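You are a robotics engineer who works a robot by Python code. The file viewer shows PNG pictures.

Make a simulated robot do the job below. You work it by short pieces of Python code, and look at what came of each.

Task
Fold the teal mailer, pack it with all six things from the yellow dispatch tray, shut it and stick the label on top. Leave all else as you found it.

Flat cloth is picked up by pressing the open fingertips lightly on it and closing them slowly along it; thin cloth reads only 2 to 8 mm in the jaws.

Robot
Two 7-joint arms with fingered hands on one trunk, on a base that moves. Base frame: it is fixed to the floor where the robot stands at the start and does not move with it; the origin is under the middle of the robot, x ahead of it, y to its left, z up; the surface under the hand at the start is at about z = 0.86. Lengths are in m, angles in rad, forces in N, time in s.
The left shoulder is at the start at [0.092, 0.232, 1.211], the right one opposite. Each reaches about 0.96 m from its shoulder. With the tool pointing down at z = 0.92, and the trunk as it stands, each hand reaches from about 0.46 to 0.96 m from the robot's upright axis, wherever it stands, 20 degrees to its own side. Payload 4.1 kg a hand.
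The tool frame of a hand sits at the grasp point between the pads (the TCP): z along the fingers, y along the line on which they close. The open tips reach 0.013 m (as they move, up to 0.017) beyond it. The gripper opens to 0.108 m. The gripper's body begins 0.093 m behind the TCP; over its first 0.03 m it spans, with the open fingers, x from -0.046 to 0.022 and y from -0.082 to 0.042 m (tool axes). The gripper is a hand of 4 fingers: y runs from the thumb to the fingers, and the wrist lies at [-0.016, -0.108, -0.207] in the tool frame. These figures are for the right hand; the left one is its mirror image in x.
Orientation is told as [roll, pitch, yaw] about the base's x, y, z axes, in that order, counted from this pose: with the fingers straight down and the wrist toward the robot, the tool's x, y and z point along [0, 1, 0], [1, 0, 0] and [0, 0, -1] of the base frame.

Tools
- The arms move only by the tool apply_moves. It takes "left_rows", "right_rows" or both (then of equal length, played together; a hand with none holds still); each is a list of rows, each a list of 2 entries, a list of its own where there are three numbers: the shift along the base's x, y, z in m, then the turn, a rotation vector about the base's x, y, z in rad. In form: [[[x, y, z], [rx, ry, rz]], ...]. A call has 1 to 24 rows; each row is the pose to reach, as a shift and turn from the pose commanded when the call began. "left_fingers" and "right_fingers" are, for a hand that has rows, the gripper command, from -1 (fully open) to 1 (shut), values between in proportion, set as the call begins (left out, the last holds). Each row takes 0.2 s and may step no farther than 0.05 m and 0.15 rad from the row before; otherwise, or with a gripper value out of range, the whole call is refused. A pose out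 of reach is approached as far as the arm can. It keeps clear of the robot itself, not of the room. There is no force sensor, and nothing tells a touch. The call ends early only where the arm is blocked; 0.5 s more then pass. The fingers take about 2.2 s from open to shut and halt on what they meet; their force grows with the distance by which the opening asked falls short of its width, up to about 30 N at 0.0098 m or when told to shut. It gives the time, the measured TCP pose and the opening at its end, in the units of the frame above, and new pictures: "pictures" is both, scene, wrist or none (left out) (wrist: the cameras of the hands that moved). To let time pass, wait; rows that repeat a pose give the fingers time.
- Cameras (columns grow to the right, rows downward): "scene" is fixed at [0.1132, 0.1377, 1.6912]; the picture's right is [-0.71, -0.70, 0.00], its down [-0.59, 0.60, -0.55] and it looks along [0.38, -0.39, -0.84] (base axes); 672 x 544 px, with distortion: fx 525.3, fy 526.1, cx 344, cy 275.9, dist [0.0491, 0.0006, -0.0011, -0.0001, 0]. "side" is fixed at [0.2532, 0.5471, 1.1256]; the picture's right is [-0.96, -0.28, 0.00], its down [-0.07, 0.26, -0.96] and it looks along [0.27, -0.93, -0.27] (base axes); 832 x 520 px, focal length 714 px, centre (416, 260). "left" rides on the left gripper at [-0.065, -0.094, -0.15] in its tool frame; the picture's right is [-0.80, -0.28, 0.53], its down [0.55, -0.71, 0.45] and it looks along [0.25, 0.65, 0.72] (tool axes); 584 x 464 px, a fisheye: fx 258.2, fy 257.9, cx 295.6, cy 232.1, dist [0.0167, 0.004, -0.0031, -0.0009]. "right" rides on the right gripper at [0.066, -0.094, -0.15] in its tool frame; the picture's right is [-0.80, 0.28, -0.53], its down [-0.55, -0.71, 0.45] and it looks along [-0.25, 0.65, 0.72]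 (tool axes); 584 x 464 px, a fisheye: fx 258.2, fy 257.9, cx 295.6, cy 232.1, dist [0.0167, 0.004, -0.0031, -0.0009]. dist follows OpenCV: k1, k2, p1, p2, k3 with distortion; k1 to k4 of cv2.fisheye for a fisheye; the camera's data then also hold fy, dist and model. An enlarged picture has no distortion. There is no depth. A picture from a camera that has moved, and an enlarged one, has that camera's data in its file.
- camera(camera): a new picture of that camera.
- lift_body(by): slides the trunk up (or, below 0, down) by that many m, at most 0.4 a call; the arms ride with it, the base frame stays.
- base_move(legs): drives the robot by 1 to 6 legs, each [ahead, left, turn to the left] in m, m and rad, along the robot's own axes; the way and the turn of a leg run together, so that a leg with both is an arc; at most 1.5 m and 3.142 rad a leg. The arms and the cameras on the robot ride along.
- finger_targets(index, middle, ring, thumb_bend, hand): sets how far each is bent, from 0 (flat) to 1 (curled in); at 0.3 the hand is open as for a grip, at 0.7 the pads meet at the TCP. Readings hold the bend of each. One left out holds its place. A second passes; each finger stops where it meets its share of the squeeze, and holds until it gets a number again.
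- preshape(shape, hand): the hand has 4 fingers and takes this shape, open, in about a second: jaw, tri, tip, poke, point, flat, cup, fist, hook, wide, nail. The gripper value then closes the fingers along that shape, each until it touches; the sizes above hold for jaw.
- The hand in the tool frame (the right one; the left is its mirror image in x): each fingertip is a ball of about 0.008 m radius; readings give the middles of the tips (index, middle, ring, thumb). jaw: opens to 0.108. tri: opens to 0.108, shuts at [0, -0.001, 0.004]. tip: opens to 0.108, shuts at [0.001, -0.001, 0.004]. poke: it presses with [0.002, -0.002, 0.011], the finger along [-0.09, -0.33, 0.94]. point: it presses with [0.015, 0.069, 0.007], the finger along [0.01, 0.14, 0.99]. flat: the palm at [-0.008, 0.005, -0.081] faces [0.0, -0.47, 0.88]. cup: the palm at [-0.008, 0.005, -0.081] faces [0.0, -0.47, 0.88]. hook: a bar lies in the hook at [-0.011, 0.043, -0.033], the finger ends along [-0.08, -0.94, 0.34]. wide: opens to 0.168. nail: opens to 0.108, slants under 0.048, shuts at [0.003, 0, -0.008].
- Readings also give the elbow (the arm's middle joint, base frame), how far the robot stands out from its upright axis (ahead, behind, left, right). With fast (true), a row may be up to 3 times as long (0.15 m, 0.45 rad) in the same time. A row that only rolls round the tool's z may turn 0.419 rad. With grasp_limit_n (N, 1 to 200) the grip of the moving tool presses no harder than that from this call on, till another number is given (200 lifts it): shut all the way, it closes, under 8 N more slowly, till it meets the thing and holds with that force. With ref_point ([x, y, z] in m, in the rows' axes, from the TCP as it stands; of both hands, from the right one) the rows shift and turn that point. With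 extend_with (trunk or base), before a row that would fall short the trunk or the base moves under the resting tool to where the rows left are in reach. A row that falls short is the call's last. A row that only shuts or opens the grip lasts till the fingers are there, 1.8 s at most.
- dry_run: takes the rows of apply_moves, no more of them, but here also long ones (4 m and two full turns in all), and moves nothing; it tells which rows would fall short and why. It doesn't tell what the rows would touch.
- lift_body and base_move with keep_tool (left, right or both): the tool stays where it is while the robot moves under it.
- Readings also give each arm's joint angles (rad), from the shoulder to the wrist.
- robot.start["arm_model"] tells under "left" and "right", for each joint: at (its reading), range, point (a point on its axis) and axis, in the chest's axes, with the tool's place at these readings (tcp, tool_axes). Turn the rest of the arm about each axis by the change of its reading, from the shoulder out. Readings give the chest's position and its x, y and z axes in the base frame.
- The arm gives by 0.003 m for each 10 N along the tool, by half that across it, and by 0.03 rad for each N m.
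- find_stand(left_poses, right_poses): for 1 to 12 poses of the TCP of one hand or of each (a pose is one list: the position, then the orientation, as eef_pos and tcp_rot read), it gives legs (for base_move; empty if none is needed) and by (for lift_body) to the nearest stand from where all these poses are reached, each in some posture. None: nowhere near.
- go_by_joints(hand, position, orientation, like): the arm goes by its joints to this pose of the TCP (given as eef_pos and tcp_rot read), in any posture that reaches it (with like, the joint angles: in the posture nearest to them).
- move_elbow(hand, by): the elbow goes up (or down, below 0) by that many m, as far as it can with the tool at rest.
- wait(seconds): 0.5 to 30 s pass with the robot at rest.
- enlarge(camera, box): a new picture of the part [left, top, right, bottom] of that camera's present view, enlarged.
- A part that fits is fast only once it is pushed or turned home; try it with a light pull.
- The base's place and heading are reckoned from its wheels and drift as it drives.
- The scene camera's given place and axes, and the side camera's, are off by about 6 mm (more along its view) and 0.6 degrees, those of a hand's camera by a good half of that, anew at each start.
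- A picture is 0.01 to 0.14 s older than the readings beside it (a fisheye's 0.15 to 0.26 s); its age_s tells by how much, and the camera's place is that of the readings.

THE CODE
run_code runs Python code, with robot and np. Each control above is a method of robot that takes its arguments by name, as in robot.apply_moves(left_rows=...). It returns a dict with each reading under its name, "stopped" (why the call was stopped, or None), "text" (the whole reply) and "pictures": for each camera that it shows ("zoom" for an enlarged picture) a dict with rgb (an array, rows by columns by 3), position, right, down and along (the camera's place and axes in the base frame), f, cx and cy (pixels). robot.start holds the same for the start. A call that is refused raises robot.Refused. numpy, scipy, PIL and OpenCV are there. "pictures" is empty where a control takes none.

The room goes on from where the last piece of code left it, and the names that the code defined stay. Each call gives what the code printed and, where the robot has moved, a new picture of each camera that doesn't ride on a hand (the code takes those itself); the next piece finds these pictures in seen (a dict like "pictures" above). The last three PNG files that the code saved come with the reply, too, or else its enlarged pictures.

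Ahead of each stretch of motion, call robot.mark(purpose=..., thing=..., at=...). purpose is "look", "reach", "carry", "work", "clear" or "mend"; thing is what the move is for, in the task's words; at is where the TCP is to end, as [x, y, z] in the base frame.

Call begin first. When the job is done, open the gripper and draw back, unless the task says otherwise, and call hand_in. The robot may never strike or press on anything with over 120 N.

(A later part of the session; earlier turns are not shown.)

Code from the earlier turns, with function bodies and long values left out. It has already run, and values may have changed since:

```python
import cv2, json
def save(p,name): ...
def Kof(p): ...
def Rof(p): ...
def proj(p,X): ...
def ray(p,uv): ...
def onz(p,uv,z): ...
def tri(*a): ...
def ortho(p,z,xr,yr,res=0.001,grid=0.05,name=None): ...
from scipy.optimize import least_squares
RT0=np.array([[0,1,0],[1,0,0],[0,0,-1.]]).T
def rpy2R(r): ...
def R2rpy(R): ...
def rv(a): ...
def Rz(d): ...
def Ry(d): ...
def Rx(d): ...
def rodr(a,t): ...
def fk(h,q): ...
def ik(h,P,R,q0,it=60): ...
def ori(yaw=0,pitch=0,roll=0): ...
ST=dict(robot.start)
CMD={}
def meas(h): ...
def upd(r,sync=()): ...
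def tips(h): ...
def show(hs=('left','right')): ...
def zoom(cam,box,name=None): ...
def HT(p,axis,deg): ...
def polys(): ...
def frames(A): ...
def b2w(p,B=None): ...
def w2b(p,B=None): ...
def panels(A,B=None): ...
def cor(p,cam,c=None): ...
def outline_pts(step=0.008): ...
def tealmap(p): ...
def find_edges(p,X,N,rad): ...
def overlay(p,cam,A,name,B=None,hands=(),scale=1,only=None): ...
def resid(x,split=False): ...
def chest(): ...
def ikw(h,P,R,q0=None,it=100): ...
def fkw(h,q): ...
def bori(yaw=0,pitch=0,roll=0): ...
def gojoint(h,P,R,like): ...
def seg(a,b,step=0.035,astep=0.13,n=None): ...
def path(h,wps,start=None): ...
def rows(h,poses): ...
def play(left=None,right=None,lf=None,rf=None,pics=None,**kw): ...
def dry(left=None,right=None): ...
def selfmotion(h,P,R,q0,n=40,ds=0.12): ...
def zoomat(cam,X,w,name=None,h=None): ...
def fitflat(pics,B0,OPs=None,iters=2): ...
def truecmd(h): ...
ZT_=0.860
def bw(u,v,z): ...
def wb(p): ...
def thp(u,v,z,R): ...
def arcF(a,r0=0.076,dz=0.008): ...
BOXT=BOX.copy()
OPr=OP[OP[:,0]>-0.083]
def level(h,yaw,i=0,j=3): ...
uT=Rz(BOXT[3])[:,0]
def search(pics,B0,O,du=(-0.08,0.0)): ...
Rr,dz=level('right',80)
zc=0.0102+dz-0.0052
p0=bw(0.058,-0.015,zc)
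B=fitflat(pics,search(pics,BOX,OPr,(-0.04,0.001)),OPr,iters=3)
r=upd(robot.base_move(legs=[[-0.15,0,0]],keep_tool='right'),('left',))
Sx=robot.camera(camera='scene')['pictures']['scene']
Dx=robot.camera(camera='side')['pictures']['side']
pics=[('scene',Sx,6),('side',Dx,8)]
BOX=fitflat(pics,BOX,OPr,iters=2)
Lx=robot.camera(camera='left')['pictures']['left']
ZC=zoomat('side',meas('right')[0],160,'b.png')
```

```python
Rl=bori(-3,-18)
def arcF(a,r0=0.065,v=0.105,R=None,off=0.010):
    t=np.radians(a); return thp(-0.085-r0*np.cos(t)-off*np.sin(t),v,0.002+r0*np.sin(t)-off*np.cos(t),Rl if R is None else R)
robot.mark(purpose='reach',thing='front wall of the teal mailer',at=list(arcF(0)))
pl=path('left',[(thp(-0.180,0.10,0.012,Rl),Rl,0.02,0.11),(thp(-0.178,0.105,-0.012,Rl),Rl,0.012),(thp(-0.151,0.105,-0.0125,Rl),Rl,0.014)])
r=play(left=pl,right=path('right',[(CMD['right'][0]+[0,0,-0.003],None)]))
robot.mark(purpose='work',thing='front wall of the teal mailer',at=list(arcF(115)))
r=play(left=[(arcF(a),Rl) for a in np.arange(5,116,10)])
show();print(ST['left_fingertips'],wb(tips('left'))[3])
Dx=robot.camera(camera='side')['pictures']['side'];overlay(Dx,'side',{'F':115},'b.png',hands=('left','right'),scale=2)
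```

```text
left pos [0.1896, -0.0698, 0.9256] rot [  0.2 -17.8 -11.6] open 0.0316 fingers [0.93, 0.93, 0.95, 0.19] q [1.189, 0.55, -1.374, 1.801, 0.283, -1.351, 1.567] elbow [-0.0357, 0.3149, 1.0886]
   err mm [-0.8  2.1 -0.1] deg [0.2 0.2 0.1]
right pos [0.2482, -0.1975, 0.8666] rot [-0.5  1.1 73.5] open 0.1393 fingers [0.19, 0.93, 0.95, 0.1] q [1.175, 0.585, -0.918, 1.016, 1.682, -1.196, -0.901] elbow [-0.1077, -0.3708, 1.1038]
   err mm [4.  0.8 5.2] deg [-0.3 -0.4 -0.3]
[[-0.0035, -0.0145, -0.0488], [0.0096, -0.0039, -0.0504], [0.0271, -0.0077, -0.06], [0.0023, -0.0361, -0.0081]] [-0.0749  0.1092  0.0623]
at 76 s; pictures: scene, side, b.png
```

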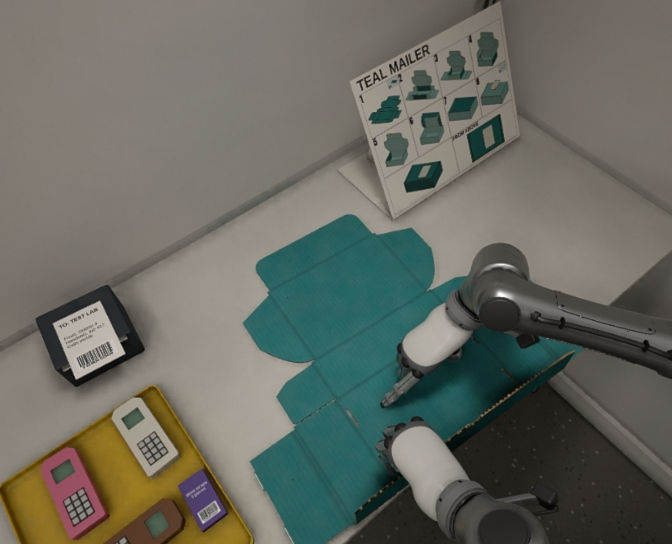

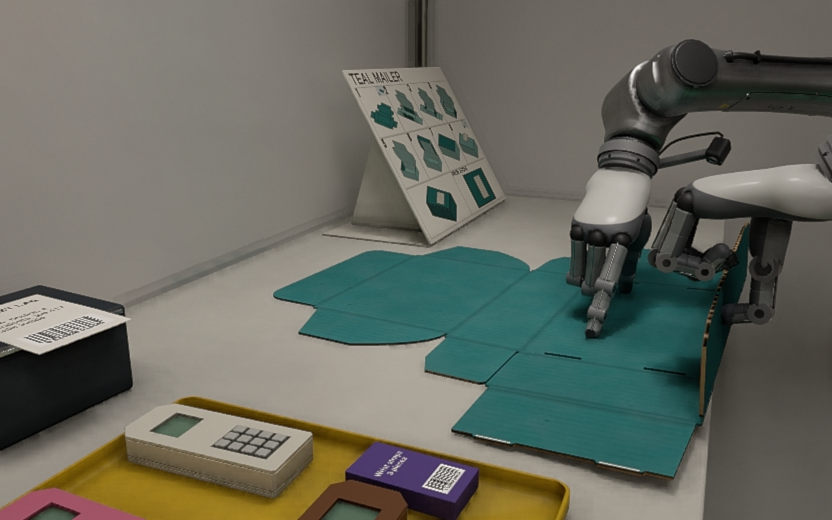

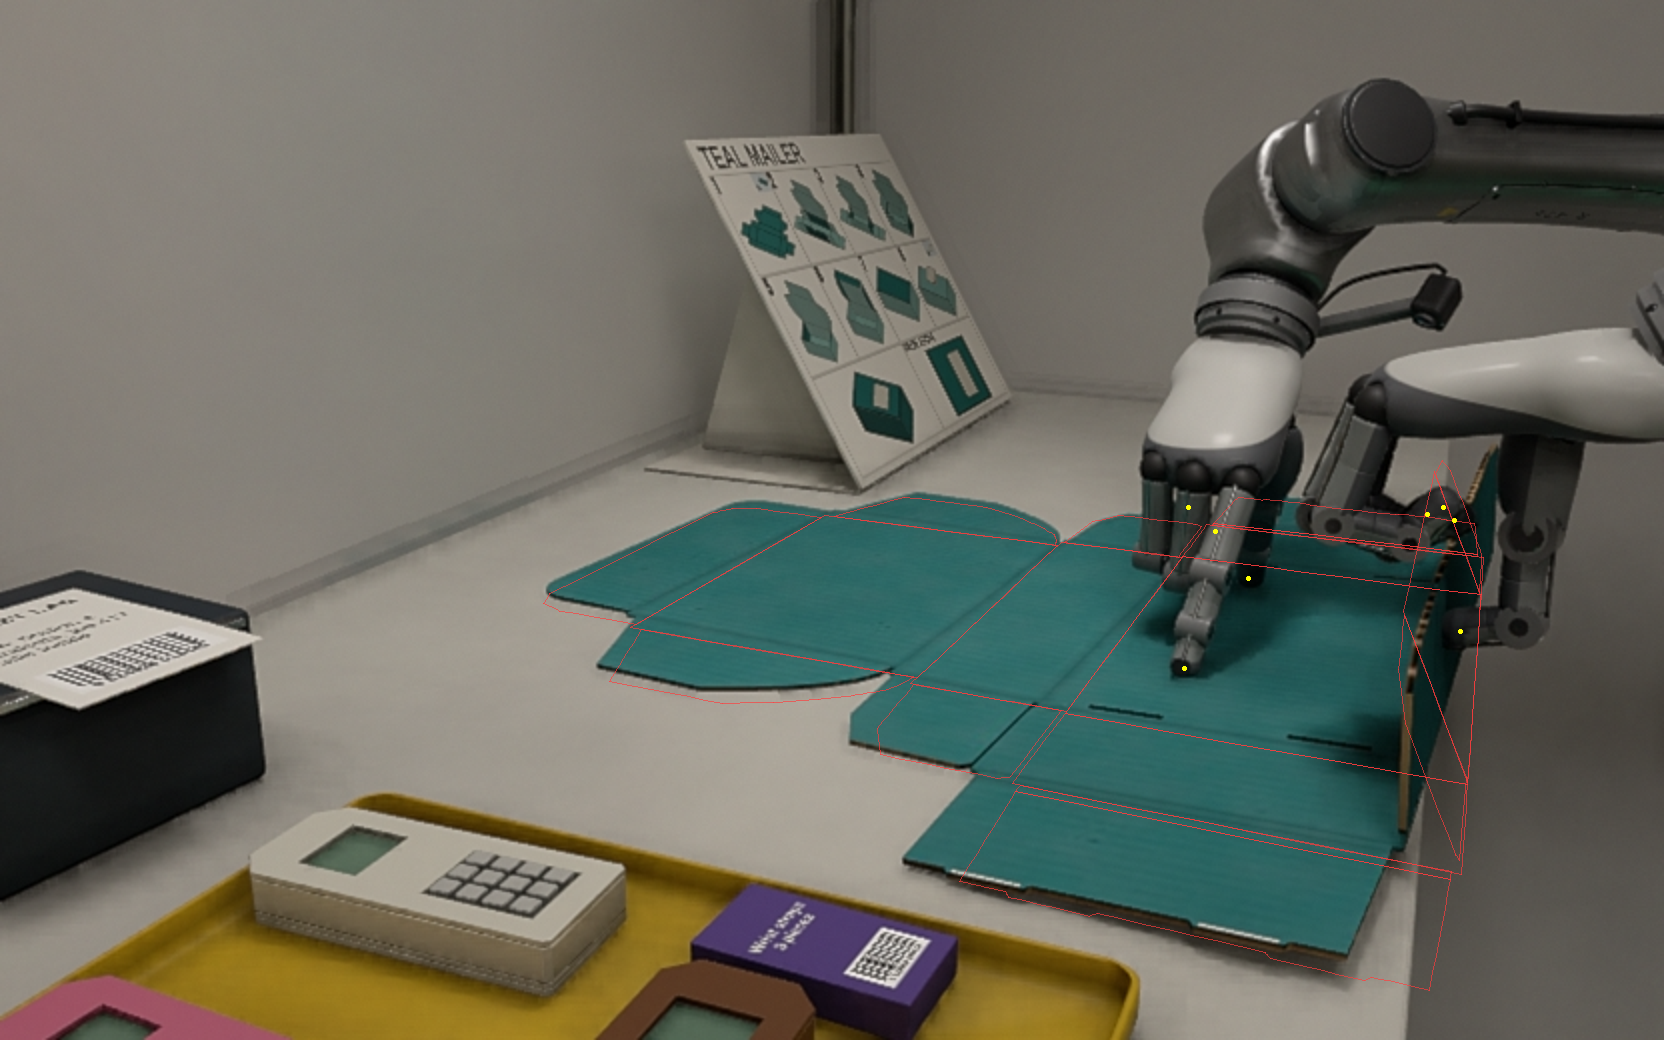

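```python
def BR(B): return Rz(B[3])@(Ry(B[4])@Rx(B[5]) if len(B)>4 else np.eye(3))
def b2w(p,B=None):
    B=BOX if B is None else B; return np.array(p,float)@BR(B).T+B[:3]
def w2b(p,B=None):
    B=BOX if B is None else B; return (np.array(p,float)-B[:3])@BR(B)
SC=np.array([0.9939,0.9935,1])
def panels(A,B=None):
    T=frames(A);return {k:b2w((np.c_[np.array(p),np.zeros(len(p))]@T[k][:3,:3].T+T[k][:3,3])*0.994,B) for k,p in polys().items()}
def snap(cams=('scene','side')): return {c:robot.camera(camera=c)['pictures'][c] for c in cams}
def fitpts(obs,A0,free,B0=None,dof=(0,1,3),verbose=True):
    # obs: (pic,cam,panel,vertex,uv)
    B0=np.r_[(BOX if B0 is None else B0),0,0][:6].copy();dof=list(dof)
    def un(x):
        B=B0.copy();B[dof]=x[:len(dof)];A=dict(A0);A.update(zip(free,x[len(dof):]));return B,A
    def f(x):
        B,A=un(x);P=panels(A,B);return np.concatenate([(proj(cor(p,c),P[k][i])[0]-uv)*(500/p['f']) for p,c,k,i,uv in obs])
    s=least_squares(f,np.r_[B0[dof],[A0.get(k,0) for k in free]],x_scale=[.001 if d<3 else .3 for d in dof]+[1]*len(free),loss='soft_l1');B,A=un(s.x)
    if verbose: print(B,{k:round(float(v),1) for k,v in A.items()},np.round(s.fun,1))
    return B,A
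P_=snap(('scene','side','left','right'));Sx,Dx=P_['scene'],P_['side']
ob=[(Dx,'side','iL',10,(451.5,429.5)),(Dx,'side','iL',1,(674.5,475.5)),(Dx,'side','wL',1,(298.5,332)),(Dx,'side','eBL',3,(424.5,369)),(Sx,'scene','iL',10,(250.5,460.5)),(Sx,'scene','wL',1,(244,323)),(Sx,'scene','wR',1,(413,228)),(Sx,'scene','eBL',3,(277,395)),(Dx,'side','eFL',2,(702.5,413)),(Dx,'side','eFL',3,(703,347))]
B,A=fitpts(ob,{'F':95},['F'],dof=(0,1,2,3,4,5))
overlay(Dx,'side',A,'a.png',B=B,hands=('left','right'),scale=2);overlay(Sx,'scene',A,'b.png',B=B,hands=('left','right'),scale=2);overlay(P_['right'],'right',A,'c.png',B=B,hands=('left','right'),scale=2)
```

```text
[  0.2189  -0.1799   0.8715 -11.9675   1.6127  -0.3229] {'F': 93.8} [ 0.4 -2.7 -0.6  1.4  1.4  1.4  0.3 -1.  -0.1 -0.3 -0.   0.4 -0.8 -0.3 -0.2  0.5 -0.3  0.3  0.1 -0.5]
at 76 s; pictures: a.png, b.png, c.png
```

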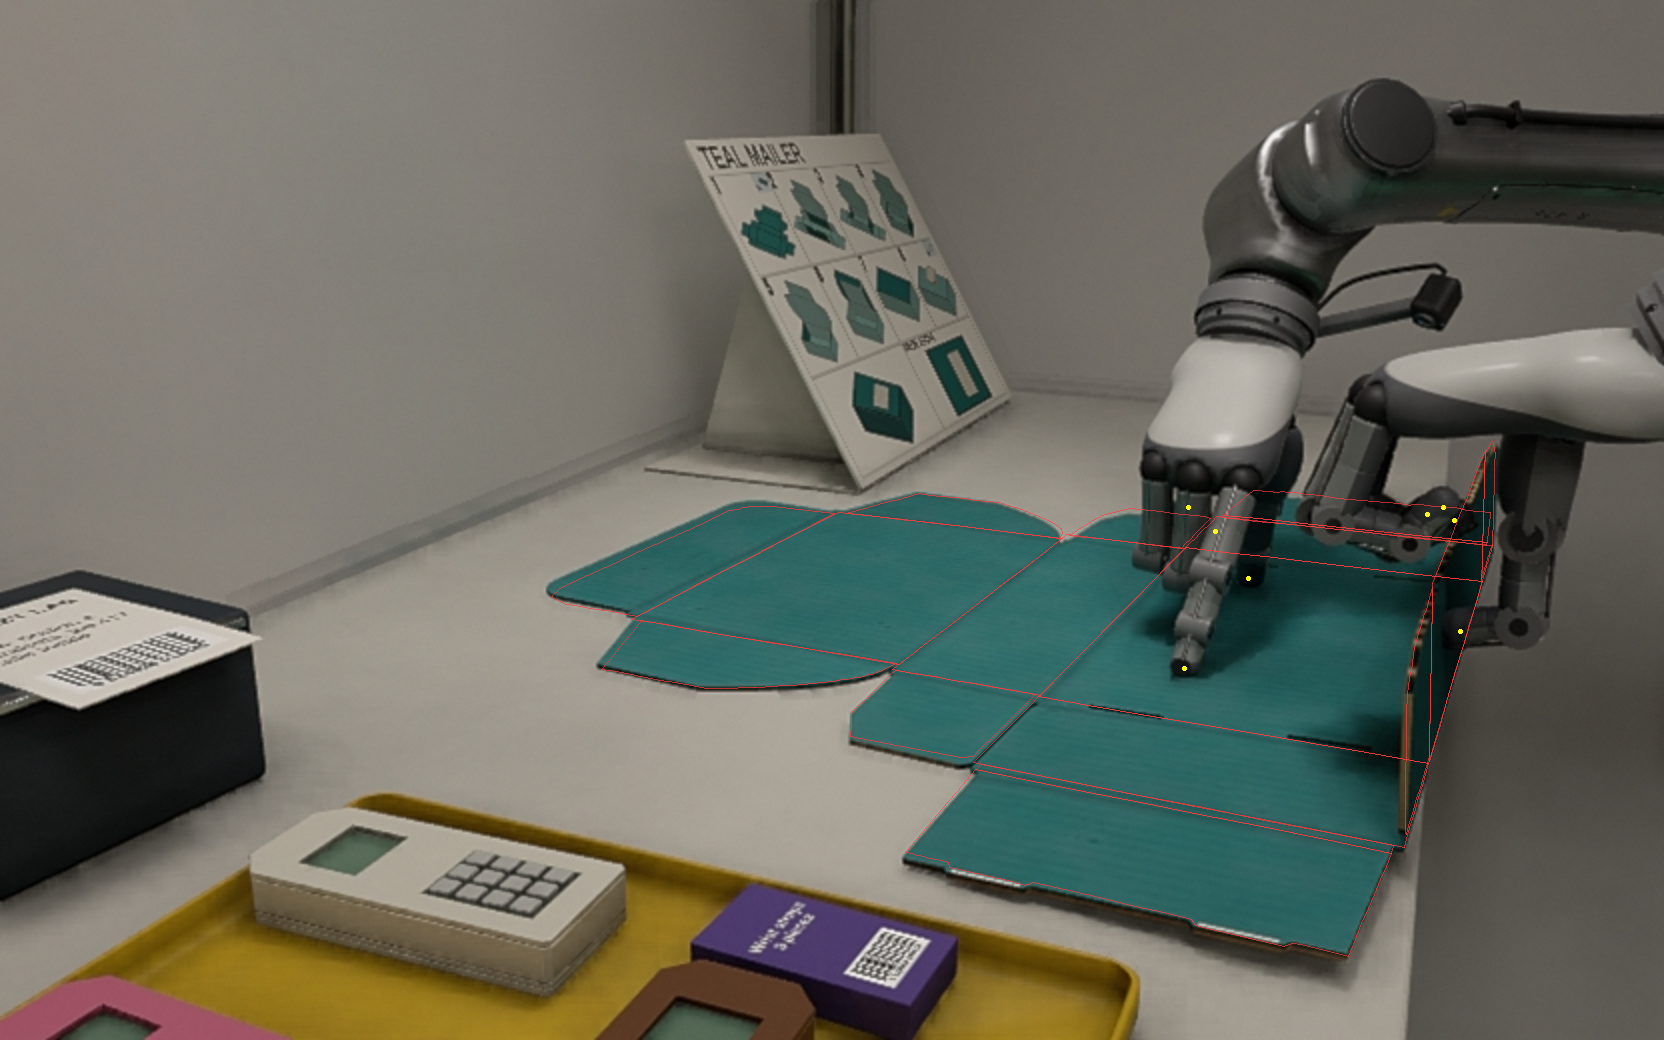

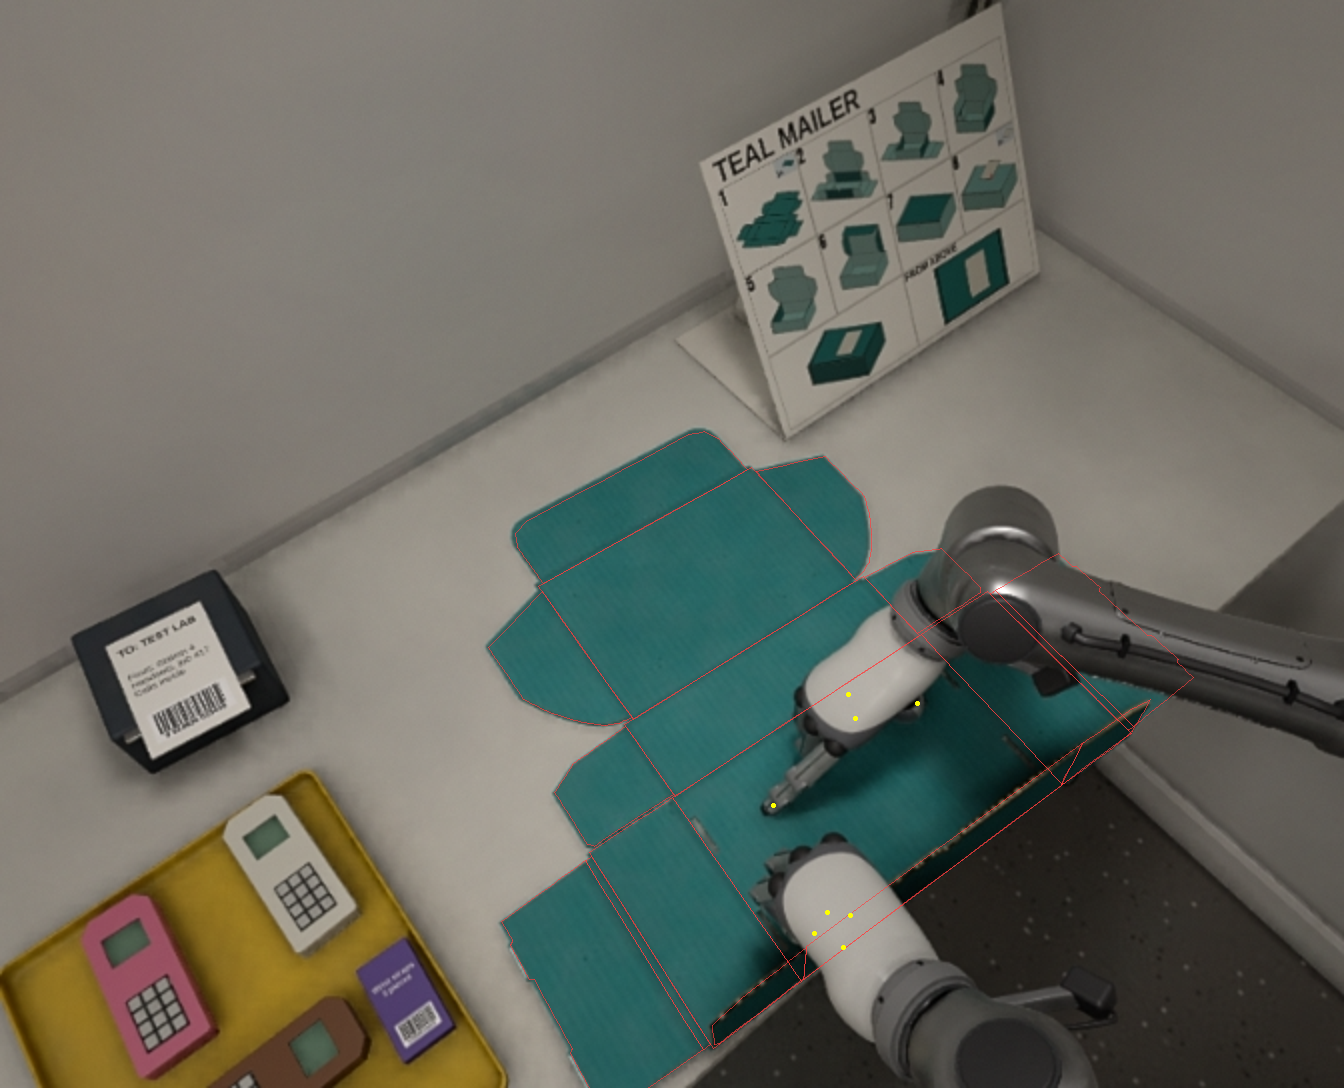

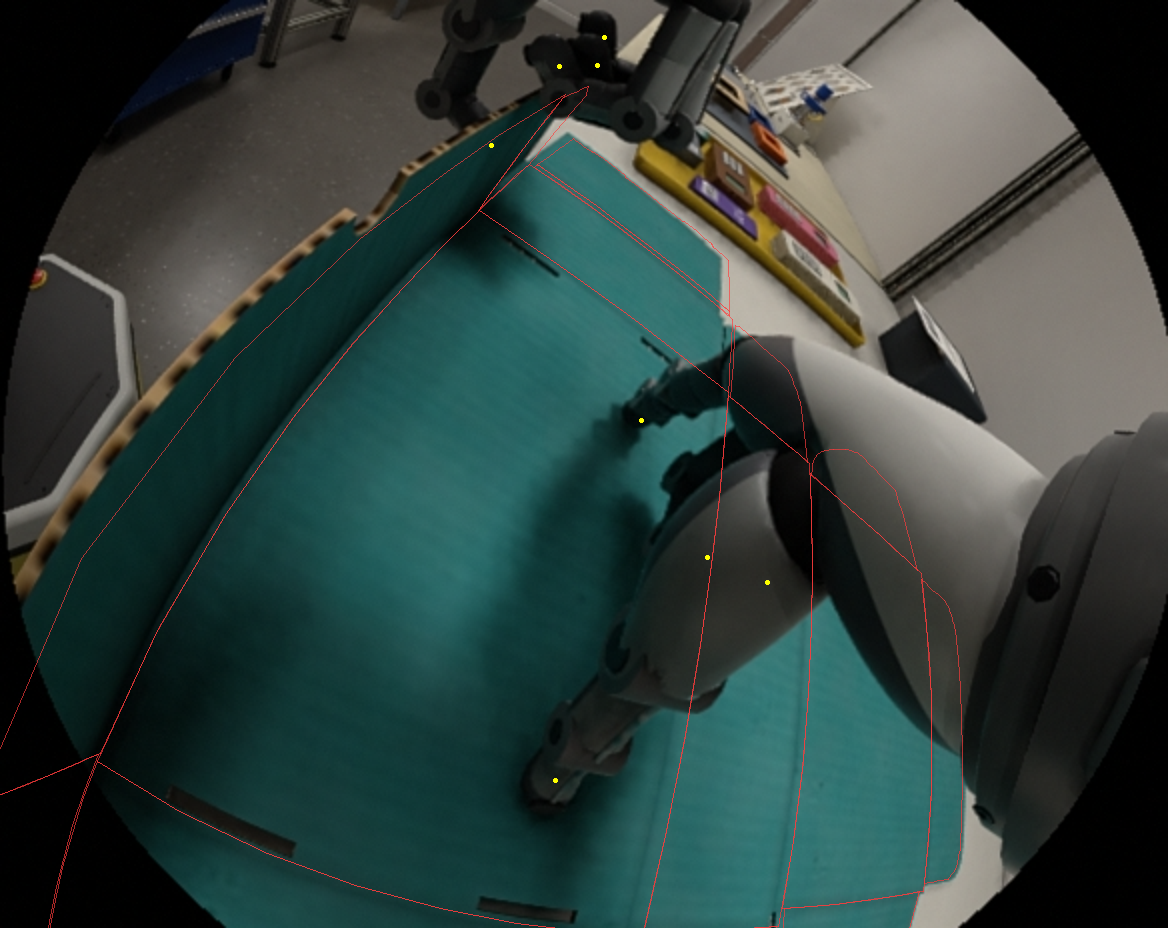

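```python
robot.mark(purpose='clear',thing='front wall of the teal mailer',at=list(arcF(60)))
r=play(left=path('left',[(thp(-0.092,0.105,0.064,Rl),Rl,0.01),(thp(-0.122,0.10,0.055,Rl),Rl,0.012)]))
show();print(ST['left_fingertips'],wb(tips('left'))[3],ST['right_fingertips'])
P_=snap();Sx,Dx=P_['scene'],P_['side']
B=np.array([0.2189,-0.1799,0.8648,-11.97]);pics=[('scene',Sx,6),('side',Dx,8)]
B=fitflat(pics,B,OPr,iters=3);print(w2b(B[:3],BOXT))
overlay(Dx,'side',{'F':70},'a.png',B=B,hands=('left','right'),scale=2)
```

```text
left pos [0.136, -0.068, 0.916] rot [  0.1 -17.9 -11.6] open 0.0275 fingers [0.93, 0.93, 0.95, 0.27] q [1.145, 0.555, -1.401, 1.953, 0.22, -1.478, 1.628] elbow [-0.0402, 0.3234, 1.0711]
   err mm [1.1 0.5 0.4] deg [0.1 0.1 0.1]
right pos [0.2467, -0.1986, 0.8638] rot [-0.2  1.9 73.7] open 0.1414 fingers [0.15, 0.93, 0.95, 0.11] q [1.176, 0.583, -0.927, 1.018, 1.677, -1.201, -0.897] elbow [-0.1085, -0.3685, 1.1042]
   err mm [ 2.5 -0.3  2.4] deg [-1.   0.1 -0. ]
[[-0.0035, -0.0145, -0.0488], [0.0096, -0.0039, -0.0504], [0.0271, -0.0077, -0.06], [0.0015, -0.0285, -0.0091]] [-0.1213  0.1017  0.0559] [[0.0119, 0.0826, -0.007], [-0.0104, -0.0044, -0.0497], [-0.027, -0.0078, -0.0595], [-0.0091, -0.0713, -0.0024]]
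fit [  0.2272  -0.1775   0.8648 -16.4448] [122, 119] 0.55
[-0.1283  0.0051 -0.    ]
at 78 s; pictures: scene, side, a.png
```

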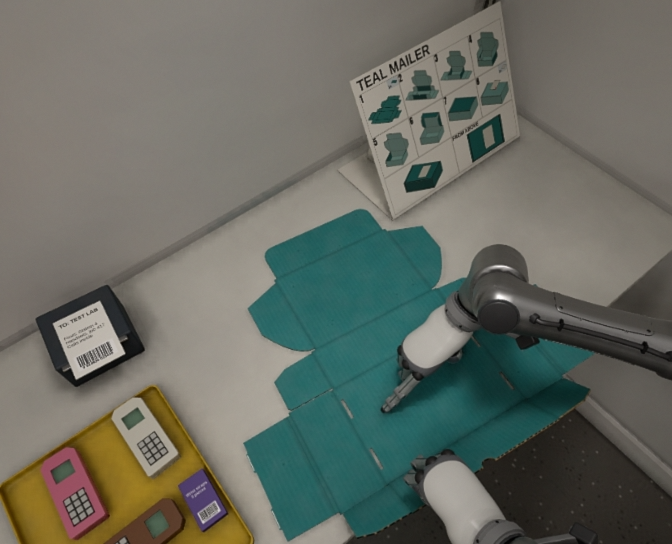

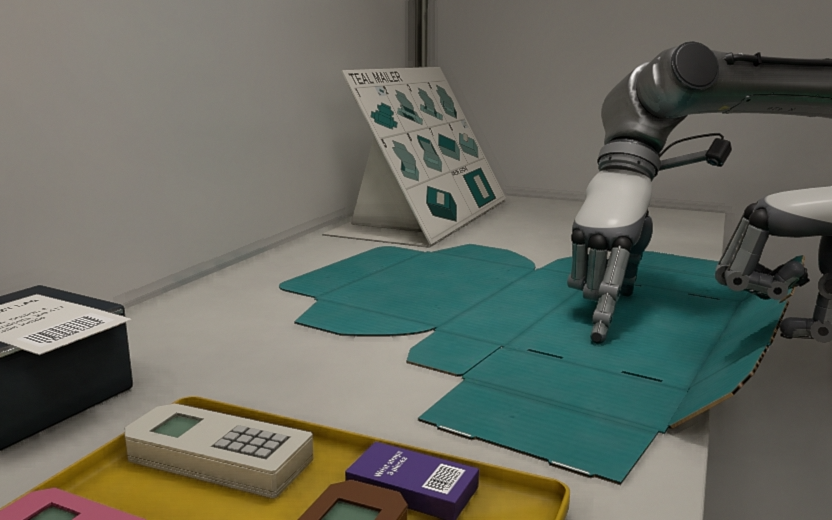

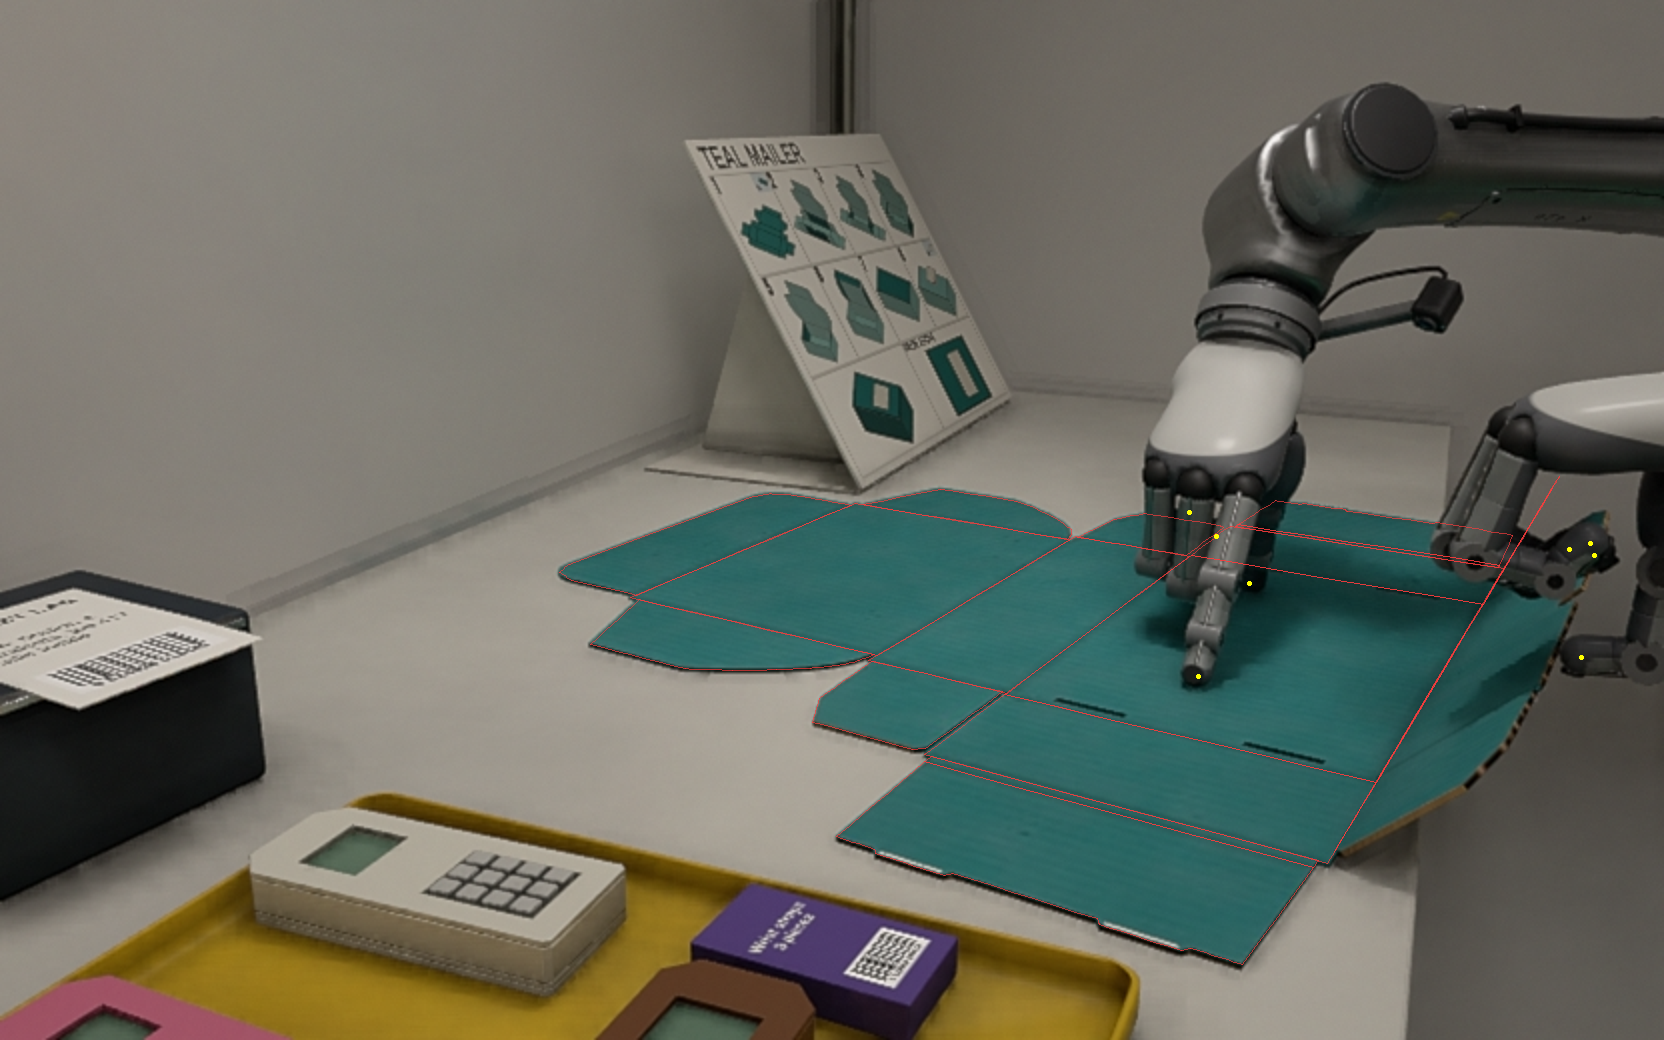

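```python
BOX=B.copy()
Za=zoom('side',[640,300,832,450],'a.png')
ob=[(Dx,'side','eFL',2,(670,426)),(Dx,'side','eFL',3,(732,392.5)),(Dx,'side','eFL',4,(751,373)),(Sx,'scene','eFR',3,(588,390)),(Sx,'scene','eFR',2,(569,378))]
B_,A=fitpts(ob,{'F':45},['F'],dof=())
Lx=snap(('left',))['left'];overlay(Lx,'left',A,'b.png',hands=('left','right'),scale=2)
Za2=zoom('side',[640,300,832,450]);overlay(Za2,'side',A,'c.png')
print(ST['time_s'])
```

```text
[  0.2272  -0.1775   0.8648 -16.4448   0.       0.    ] {'F': 44.7} [ 1.2 -0.2  0.1  0.2  1.  -0.8  1.7 -0.8 -4.2  0.4]
77.5
at 78 s; pictures: a.png, b.png, c.png
```

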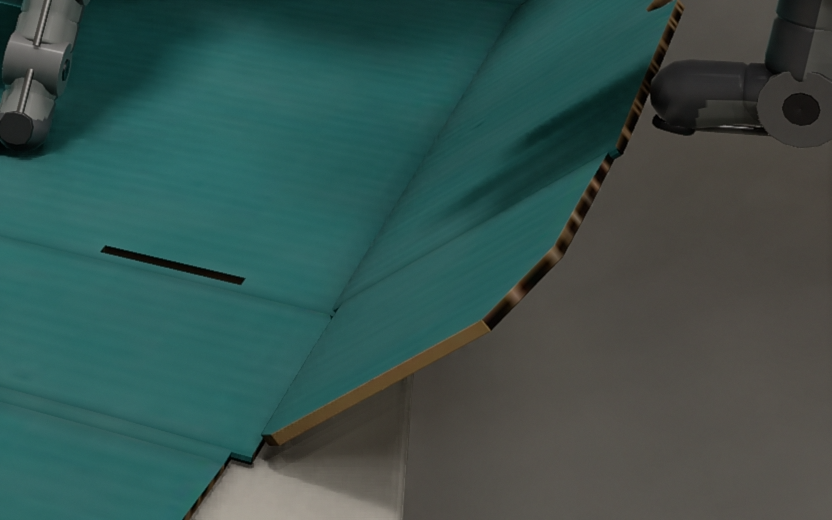

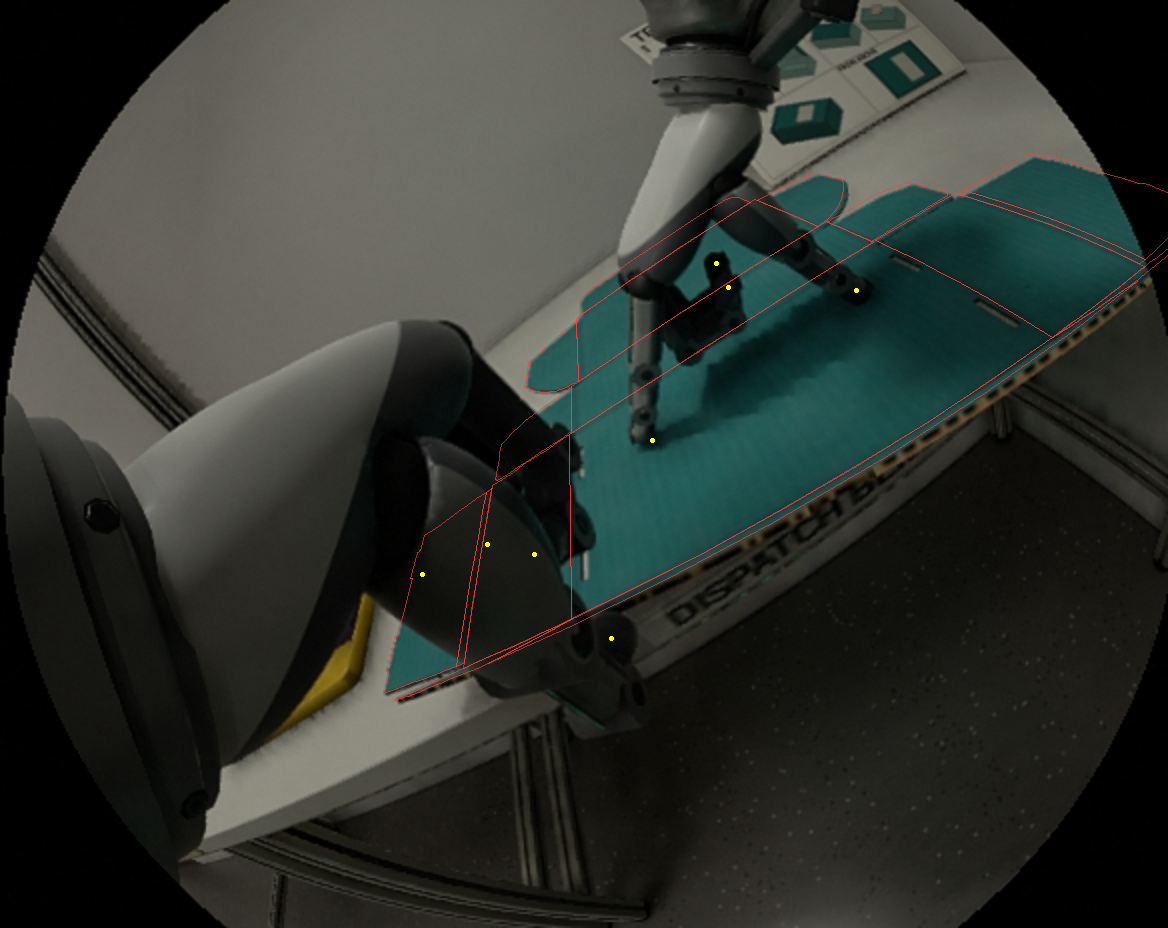

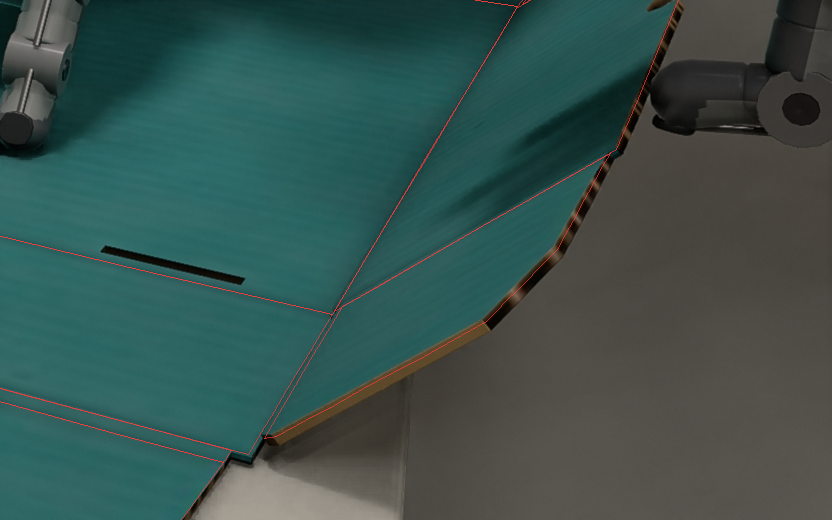

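```python
ANG={'F':44.7}
Rl2=bori(-30,-15,0)
robot.mark(purpose='reach',thing='back wall and lid of the teal mailer',at=list(bw(0.17,0.30,0.08)))
r=play(left=path('left',[(CMD['left'][0]+[-0.008,0.005,0.025],None,0.03),(bw(-0.09,0.22,0.15),Rl2,0.035)]))
r=upd(robot.preshape(shape='flat',hand='left'));print(ST['left_fingertips'],ST['left_bend'])
P_=snap();Sx,Dx=P_['scene'],P_['side']
Za=zoom('side',[640,300,832,450]);overlay(Za,'side',ANG,'a.png')
show()
```

```text
[[-0.012, 0.101, -0.0222], [0.0123, 0.1122, -0.0183], [0.0351, 0.1004, -0.0201], [-0.0143, 0.0513, -0.0269]] [0.03, 0.02, 0.05, 0.72]
left pos [0.2025, 0.0576, 1.0104] rot [ -0.2 -15.1 -46.6] open 0.1037 flat [0.03, 0.02, 0.05, 0.72] q [1.326, 1.077, -1.393, 1.95, 0.901, -0.597, 0.824] elbow [-0.0842, 0.4712, 1.2155]
   err mm [-0.6 -1.4  0.4] deg [-0.2  0.1 -0.3]
right pos [0.2465, -0.1973, 0.8654] rot [-0.3  1.1 73.7] open 0.138 fingers [0.18, 0.93, 0.95, 0.11] q [1.171, 0.581, -0.918, 1.012, 1.684, -1.196, -0.908] elbow [-0.1101, -0.3702, 1.106]
   err mm [2.3 1.  4. ] deg [-0.3 -0.3 -0. ]
at 81 s; pictures: scene, side, a.png
```

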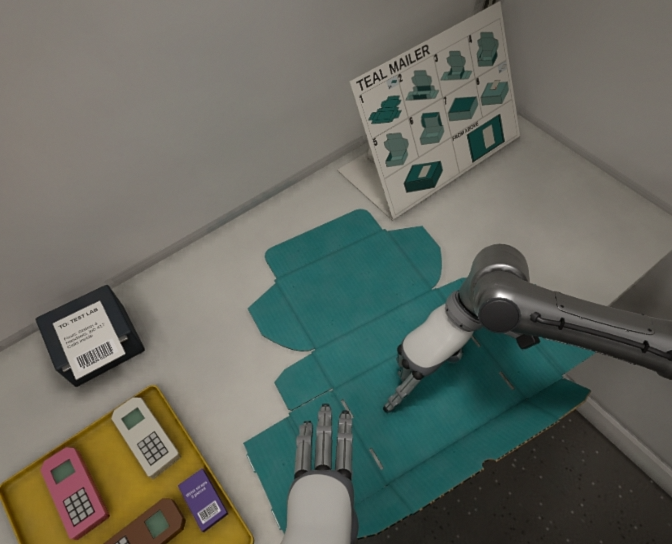

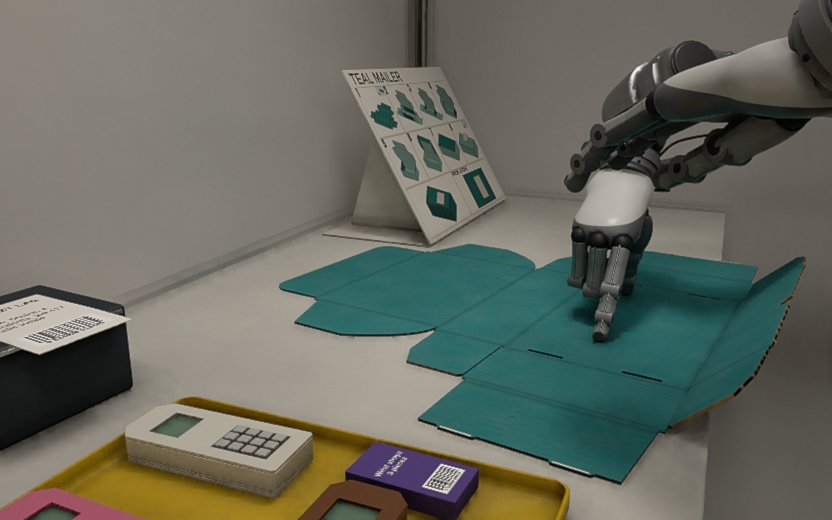

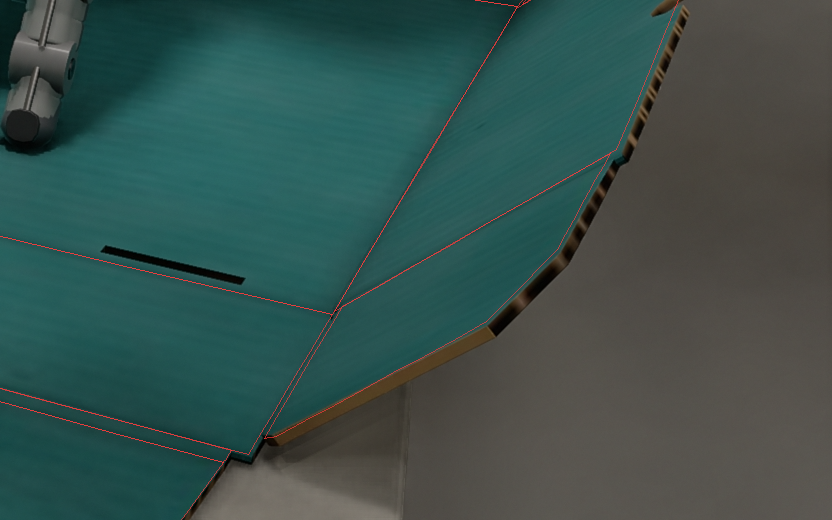

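```python
ANG={'F':42.7}
MCP=np.array([[0.010,0.040,-0.088],[-0.011,0.043,-0.090],[-0.032,0.040,-0.086]])
FL=[(0.045,0.027,0.020),(0.050,0.030,0.021),(0.044,0.027,0.020)]
def finger_chain(i,tip):
    m=MCP[i];d=tip-m;L=FL[i];dist=np.hypot(d[1],d[2]);best=None
    for p in np.radians(np.arange(0,125,2.)):
        a=np.array([0,-p,-1.65*p]);e=np.array([np.sin(a)@L,np.cos(a)@L]);err=abs(np.linalg.norm(e)-dist)
        if best is None or err<best[0]:best=(err,a,e)
    a=best[1]+np.arctan2(d[1],d[2])-np.arctan2(*best[2]);pts=[m.copy()]
    for k in range(3): pts.append(pts[-1]+[d[0]*L[k]/sum(L),L[k]*np.sin(a[k]),L[k]*np.cos(a[k])])
    pts[-1]=tip;return pts
def spheres(h,T=None):
    T=np.array(ST[h+'_fingertips'] if T is None else T,float).copy();sg=np.array([1 if h=='right' else -1,1,1]);T*=sg;S=[];N=[]
    def cap(a,b,r0,r1,n,name):
        for t in np.linspace(0,1,n):S.append(np.r_[(np.array(a)*(1-t)+np.array(b)*t)*sg,r0*(1-t)+r1*t]);N.append(name)
    for i,nm in enumerate(('idx','mid','ring')):
        c=finger_chain(i,T[i]);cap(c[0],c[1],.011,.0095,5,nm+'1');cap(c[1],c[2],.0095,.009,4,nm+'2');cap(c[2],(c[2]+c[3])/2,.009,.008,2,nm+'3');cap(c[3],c[3],.008,.008,1,nm+'T')
        cap(MCP[i]+[0,-0.004,-0.004],[-0.014+0.6*(MCP[i][0]+0.011),-0.045,-0.145],.014,.02,6,'palm')
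    b=np.array([-0.003,-0.03,-0.112]);t=T[3];d=t-b;L=np.linalg.norm(d);sag=np.sqrt(max(0.124**2-L*L,0))/2*0.8
    n=np.array([0,-d[2],d[1]])/np.hypot(d[1],d[2]);m=b+d*0.42+n*sag*0.8;ip=b+d*0.79+n*sag*0.75
    cap(b,m,.021,.014,5,'th1');cap(m,ip,.012,.0105,4,'th2');cap(ip,(ip+t)/2,.0105,.009,2,'th3');cap(t,t,.008,.008,1,'thT')
    cap([-0.016,-0.055,-0.155],[-0.016,-0.108,-0.207],.036,.055,4,'wrist');cap([0.066,-0.096,-0.158],[0.02,-0.08,-0.18],.02,.008,4,'cam')
    return np.array(S),N
def polydist(P,X):
    n=np.cross(P[1]-P[0],P[-1]-P[0]);n/=np.linalg.norm(n);e1=(P[1]-P[0])/np.linalg.norm(P[1]-P[0]);e2=np.cross(n,e1)
    Q=np.c_[(P-P[0])@e1,(P-P[0])@e2].astype(np.float32)*1000;d=X-P[0]
    di=np.array([min(0,cv2.pointPolygonTest(Q,(float(a@e1*1000),float(a@e2*1000)),True)) for a in d])/1000
    return np.hypot(di,d@n)
def clear(h,P,R,A,B=None,T=None,thr=0.012,skip=()):
    S,N=spheres(h,T);X=S[:,:3]@R.T+P;out={}
    for k,pp in panels(A,B).items():
        if k in skip: continue
        d=polydist(pp,X)-S[:,3]
        for i in np.argsort(d)[:12]:
            if d[i]<thr and (k,N[i]) not in out and sum(kk==k for kk,_ in out)<3: out[(k,N[i])]=int(round(d[i]*1000))
    XT=w2b(X,BOXT);zt=X[:,2]-ZT_-S[:,3];on=XT[:,0]>-0.208-S[:,3]
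    if on.any():
        i=np.argmin(np.where(on,zt,9))
        if zt[i]<thr:out[('table',N[i])]=int(round(zt[i]*1000))
    tr=(XT[:,1]+S[:,3]>0.335)&(XT[:,0]>-0.14-S[:,3])&(XT[:,0]<0.2+S[:,3])
    if tr.any():
        i=np.argmin(np.where(tr,zt,9))
        if zt[i]<0.05+thr:out[('tray',N[i])]=int(round((zt[i]-0.05)*1000))
    return ' '.join('%s/%s:%d'%(a,b,v) for (a,b),v in out.items())
def handdist(pl,pr,Tl=None,Tr=None):
    Sl,Nl=spheres('left',Tl);Sr,Nr=spheres('right',Tr);a=Sl[:,:3]@pl[1].T+pl[0];b=Sr[:,:3]@pr[1].T+pr[0]
    D=np.linalg.norm(a[:,None]-b[None],axis=2)-Sl[:,3][:,None]-Sr[:,3][None];i,j=np.unravel_index(D.argmin(),D.shape);return Nl[i],Nr[j],round(D[i,j],3)
def blade(yaw,slope,roll,beta=43):
    # fingers point along yaw (box frame), sloping down by slope; roll 0 = palm down, + = about the finger direction
    return Rz(BOX[3]+yaw)@Ry(slope)@Rx(roll)@Ry(-(90-beta))@RT0
TL=np.array(ST['left_fingertips']);TL[3]=[0.007,-0.061,0.002]
def wingpt(a,phi,s,v,off=0.011):
    d=lambda t:np.array([np.cos(np.radians(t)),np.sin(np.radians(t))]);p=np.array([0.085,0.002])+0.0765*d(a)+s*d(a+phi)+off*d(a+phi-90);return bw(p[0],v,p[1])
def ikat(h,P,R,fwd=0,dz=0,q0=None,side=0):
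    c,A=chest();c=c+A[:,0]*fwd+A[:,1]*side+[0,0,dz];q,e,m,pts=ik(h,A.T@(P-c),A.T@R,ST[h+'_joint angles'] if q0 is None else q0,80);return q,e,m,pts@A.T+c
for fwd in(0.16,0.22):
  q=None
  for a,phi,roll in[(20,10,-75),(45,25,-75),(90,25,-65),(135,25,-45)]:
    R=blade(-72,20,roll);P=wingpt(a,phi,0.085,0.135)-R@TL[1];q,e,m,pts=ikat('left',P,R,fwd,q0=q)
    print(fwd,a,np.round(q,2),round(e,3),round(m,2),w2b(pts[3],BOXT).round(2),w2b(pts[5],BOXT).round(2),clear('left',P,R,{'F':43,'B':a,'lid':phi},T=TL))
print(blade(-72,20,-75)@[0,-0.73,0.68],blade(-72,20,-75)@[0,0.68,0.73])
```

```text
0.16 20 [ 1.11  0.29 -0.27  0.64  1.7  -1.39 -0.03] 0.0 0.61 [-0.29  0.39  0.19] [0.05 0.37 0.14] wL/mid2:-8 wL/mid3:-3 wL/mid1:-2 lid/idxT:10 lid/midT:11
0.16 45 [ 0.93  0.48 -0.37  1.29  1.78 -1.29  0.37] 0.0 0.71 [-0.33  0.48  0.15] [-0.01  0.38  0.21] wL/mid2:-8 wL/mid1:-8 wL/ring2:-6 lid/idxT:6 lid/midT:10
0.16 90 [ 0.7   0.68 -0.39  1.85  1.78 -1.17  0.48] 0.0 0.67 [-0.4   0.56  0.12] [-0.12  0.4   0.24] wL/ringT:-8 wL/ring3:-6 wL/ring2:-6 lid/idxT:5 lid/midT:9
0.16 135 [ 0.43  0.79 -0.42  2.11  1.7  -1.05  0.12] 0.0 0.4 [-0.49  0.61  0.09] [-0.22  0.42  0.17] wL/ring3:-7 wL/ring2:-5 wL/ringT:-3 lid/midT:8
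0.22 20 [ 0.87  0.42 -0.4   1.2   1.76 -1.26  0.24] 0.0 0.75 [-0.28  0.46  0.13] [0.05 0.37 0.14] wL/mid2:-8 wL/mid3:-3 wL/mid1:-2 lid/idxT:10 lid/midT:11
0.22 45 [ 0.79  0.56 -0.4   1.6   1.76 -1.21  0.53] 0.0 0.8 [-0.31  0.52  0.12] [-0.01  0.38  0.21] wL/mid2:-8 wL/mid1:-8 wL/ring2:-6 lid/idxT:6 lid/midT:10
0.22 90 [ 0.6   0.76 -0.39  2.07  1.75 -1.09  0.59] 0.0 0.44 [-0.38  0.59  0.11] [-0.12  0.4   0.24] wL/ringT:-8 wL/ring3:-6 wL/ring2:-6 lid/idxT:5 lid/midT:9
0.22 135 [ 0.32  0.85 -0.42  2.3   1.64 -0.98  0.2 ] 0.0 0.22 [-0.47  0.63  0.09] [-0.22  0.42  0.17] wL/ring3:-7 wL/ring2:-5 wL/ringT:-3 lid/midT:8
[-0.9657  0.0626 -0.2425] [ 0.0249 -0.9371 -0.3413]
at 81 s; pictures: none, as the robot has not moved
```

```python
r=upd(robot.finger_targets(thumb_bend=0.3,hand='left'));print(ST['left_fingertips'])
def basemove(legs,keep=None):
    r=upd(robot.base_move(legs=legs,**({'keep_tool':keep} if keep else {})),('left','right'))
    for h in('left','right'): CMD[h]=(truecmd(h),CMD[h][1])
    print(r['time_s'],r['robot x, y, heading']);return r
r=basemove([[0.15,0,0]],'right');show();print(ST['left_fingertips'],ST['right_fingertips'])
P_=snap(('scene','side','left'));Sx,Dx=P_['scene'],P_['side']
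pics=[('scene',Sx,6),('side',Dx,8)]
BOX=fitflat(pics,BOX,OPr,iters=2);print(w2b(BOX[:3],BOXT))
overlay(P_['left'],'left',ANG,'a.png',hands=('left','right'),scale=2)
ZC=zoomat('side',meas('right')[0],160,'b.png');print(proj(cor(ZC,'side'),tips('right')))
```

```text
[[-0.0121, 0.1037, -0.0267], [0.0118, 0.1142, -0.0214], [0.0363, 0.1049, -0.0261], [0.003, -0.0289, 0.0071]]
86.1 [-0.362, 0.0134, -0.103]
left pos [0.3546, 0.0447, 1.0092] rot [ -0.2 -14.9 -46.4] open 0.1534 fingers [0.01, 0.0, 0.0, 0.3] q [1.333, 1.079, -1.395, 1.95, 0.909, -0.599, 0.82] elbow [0.0668, 0.4537, 1.2162]
   err mm [ 0.9 -0.3 -0.3] deg [0. 0. 0.]
right pos [0.2484, -0.1972, 0.8651] rot [-0.4  1.8 73.8] open 0.1435 fingers [0.15, 0.93, 0.95, 0.11] q [0.941, 0.904, -0.953, 1.824, 1.513, -1.059, -0.433] elbow [-0.0475, -0.5026, 1.0818]
   err mm [-0.9 -0.2  1.1] deg [0. 0. 0.]
[[-0.0121, 0.1037, -0.0267], [0.0118, 0.1142, -0.0214], [0.0363, 0.1049, -0.0261], [0.0071, -0.0608, 0.0018]] [[0.0111, 0.0855, -0.0083], [-0.0104, -0.0044, -0.0497], [-0.027, -0.0078, -0.0595], [-0.0091, -0.0713, -0.0024]]
fit [  0.2273  -0.1777   0.8648 -16.424 ] [110, 123] 0.58
[-0.1282  0.0049 -0.    ]
[[335.2933 382.01  ]
 [392.3757  20.0381]
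 [322.1169 -42.6011]
 [477.6778 142.3527]]
at 86 s; pictures: scene, side, a.png, b.png
```

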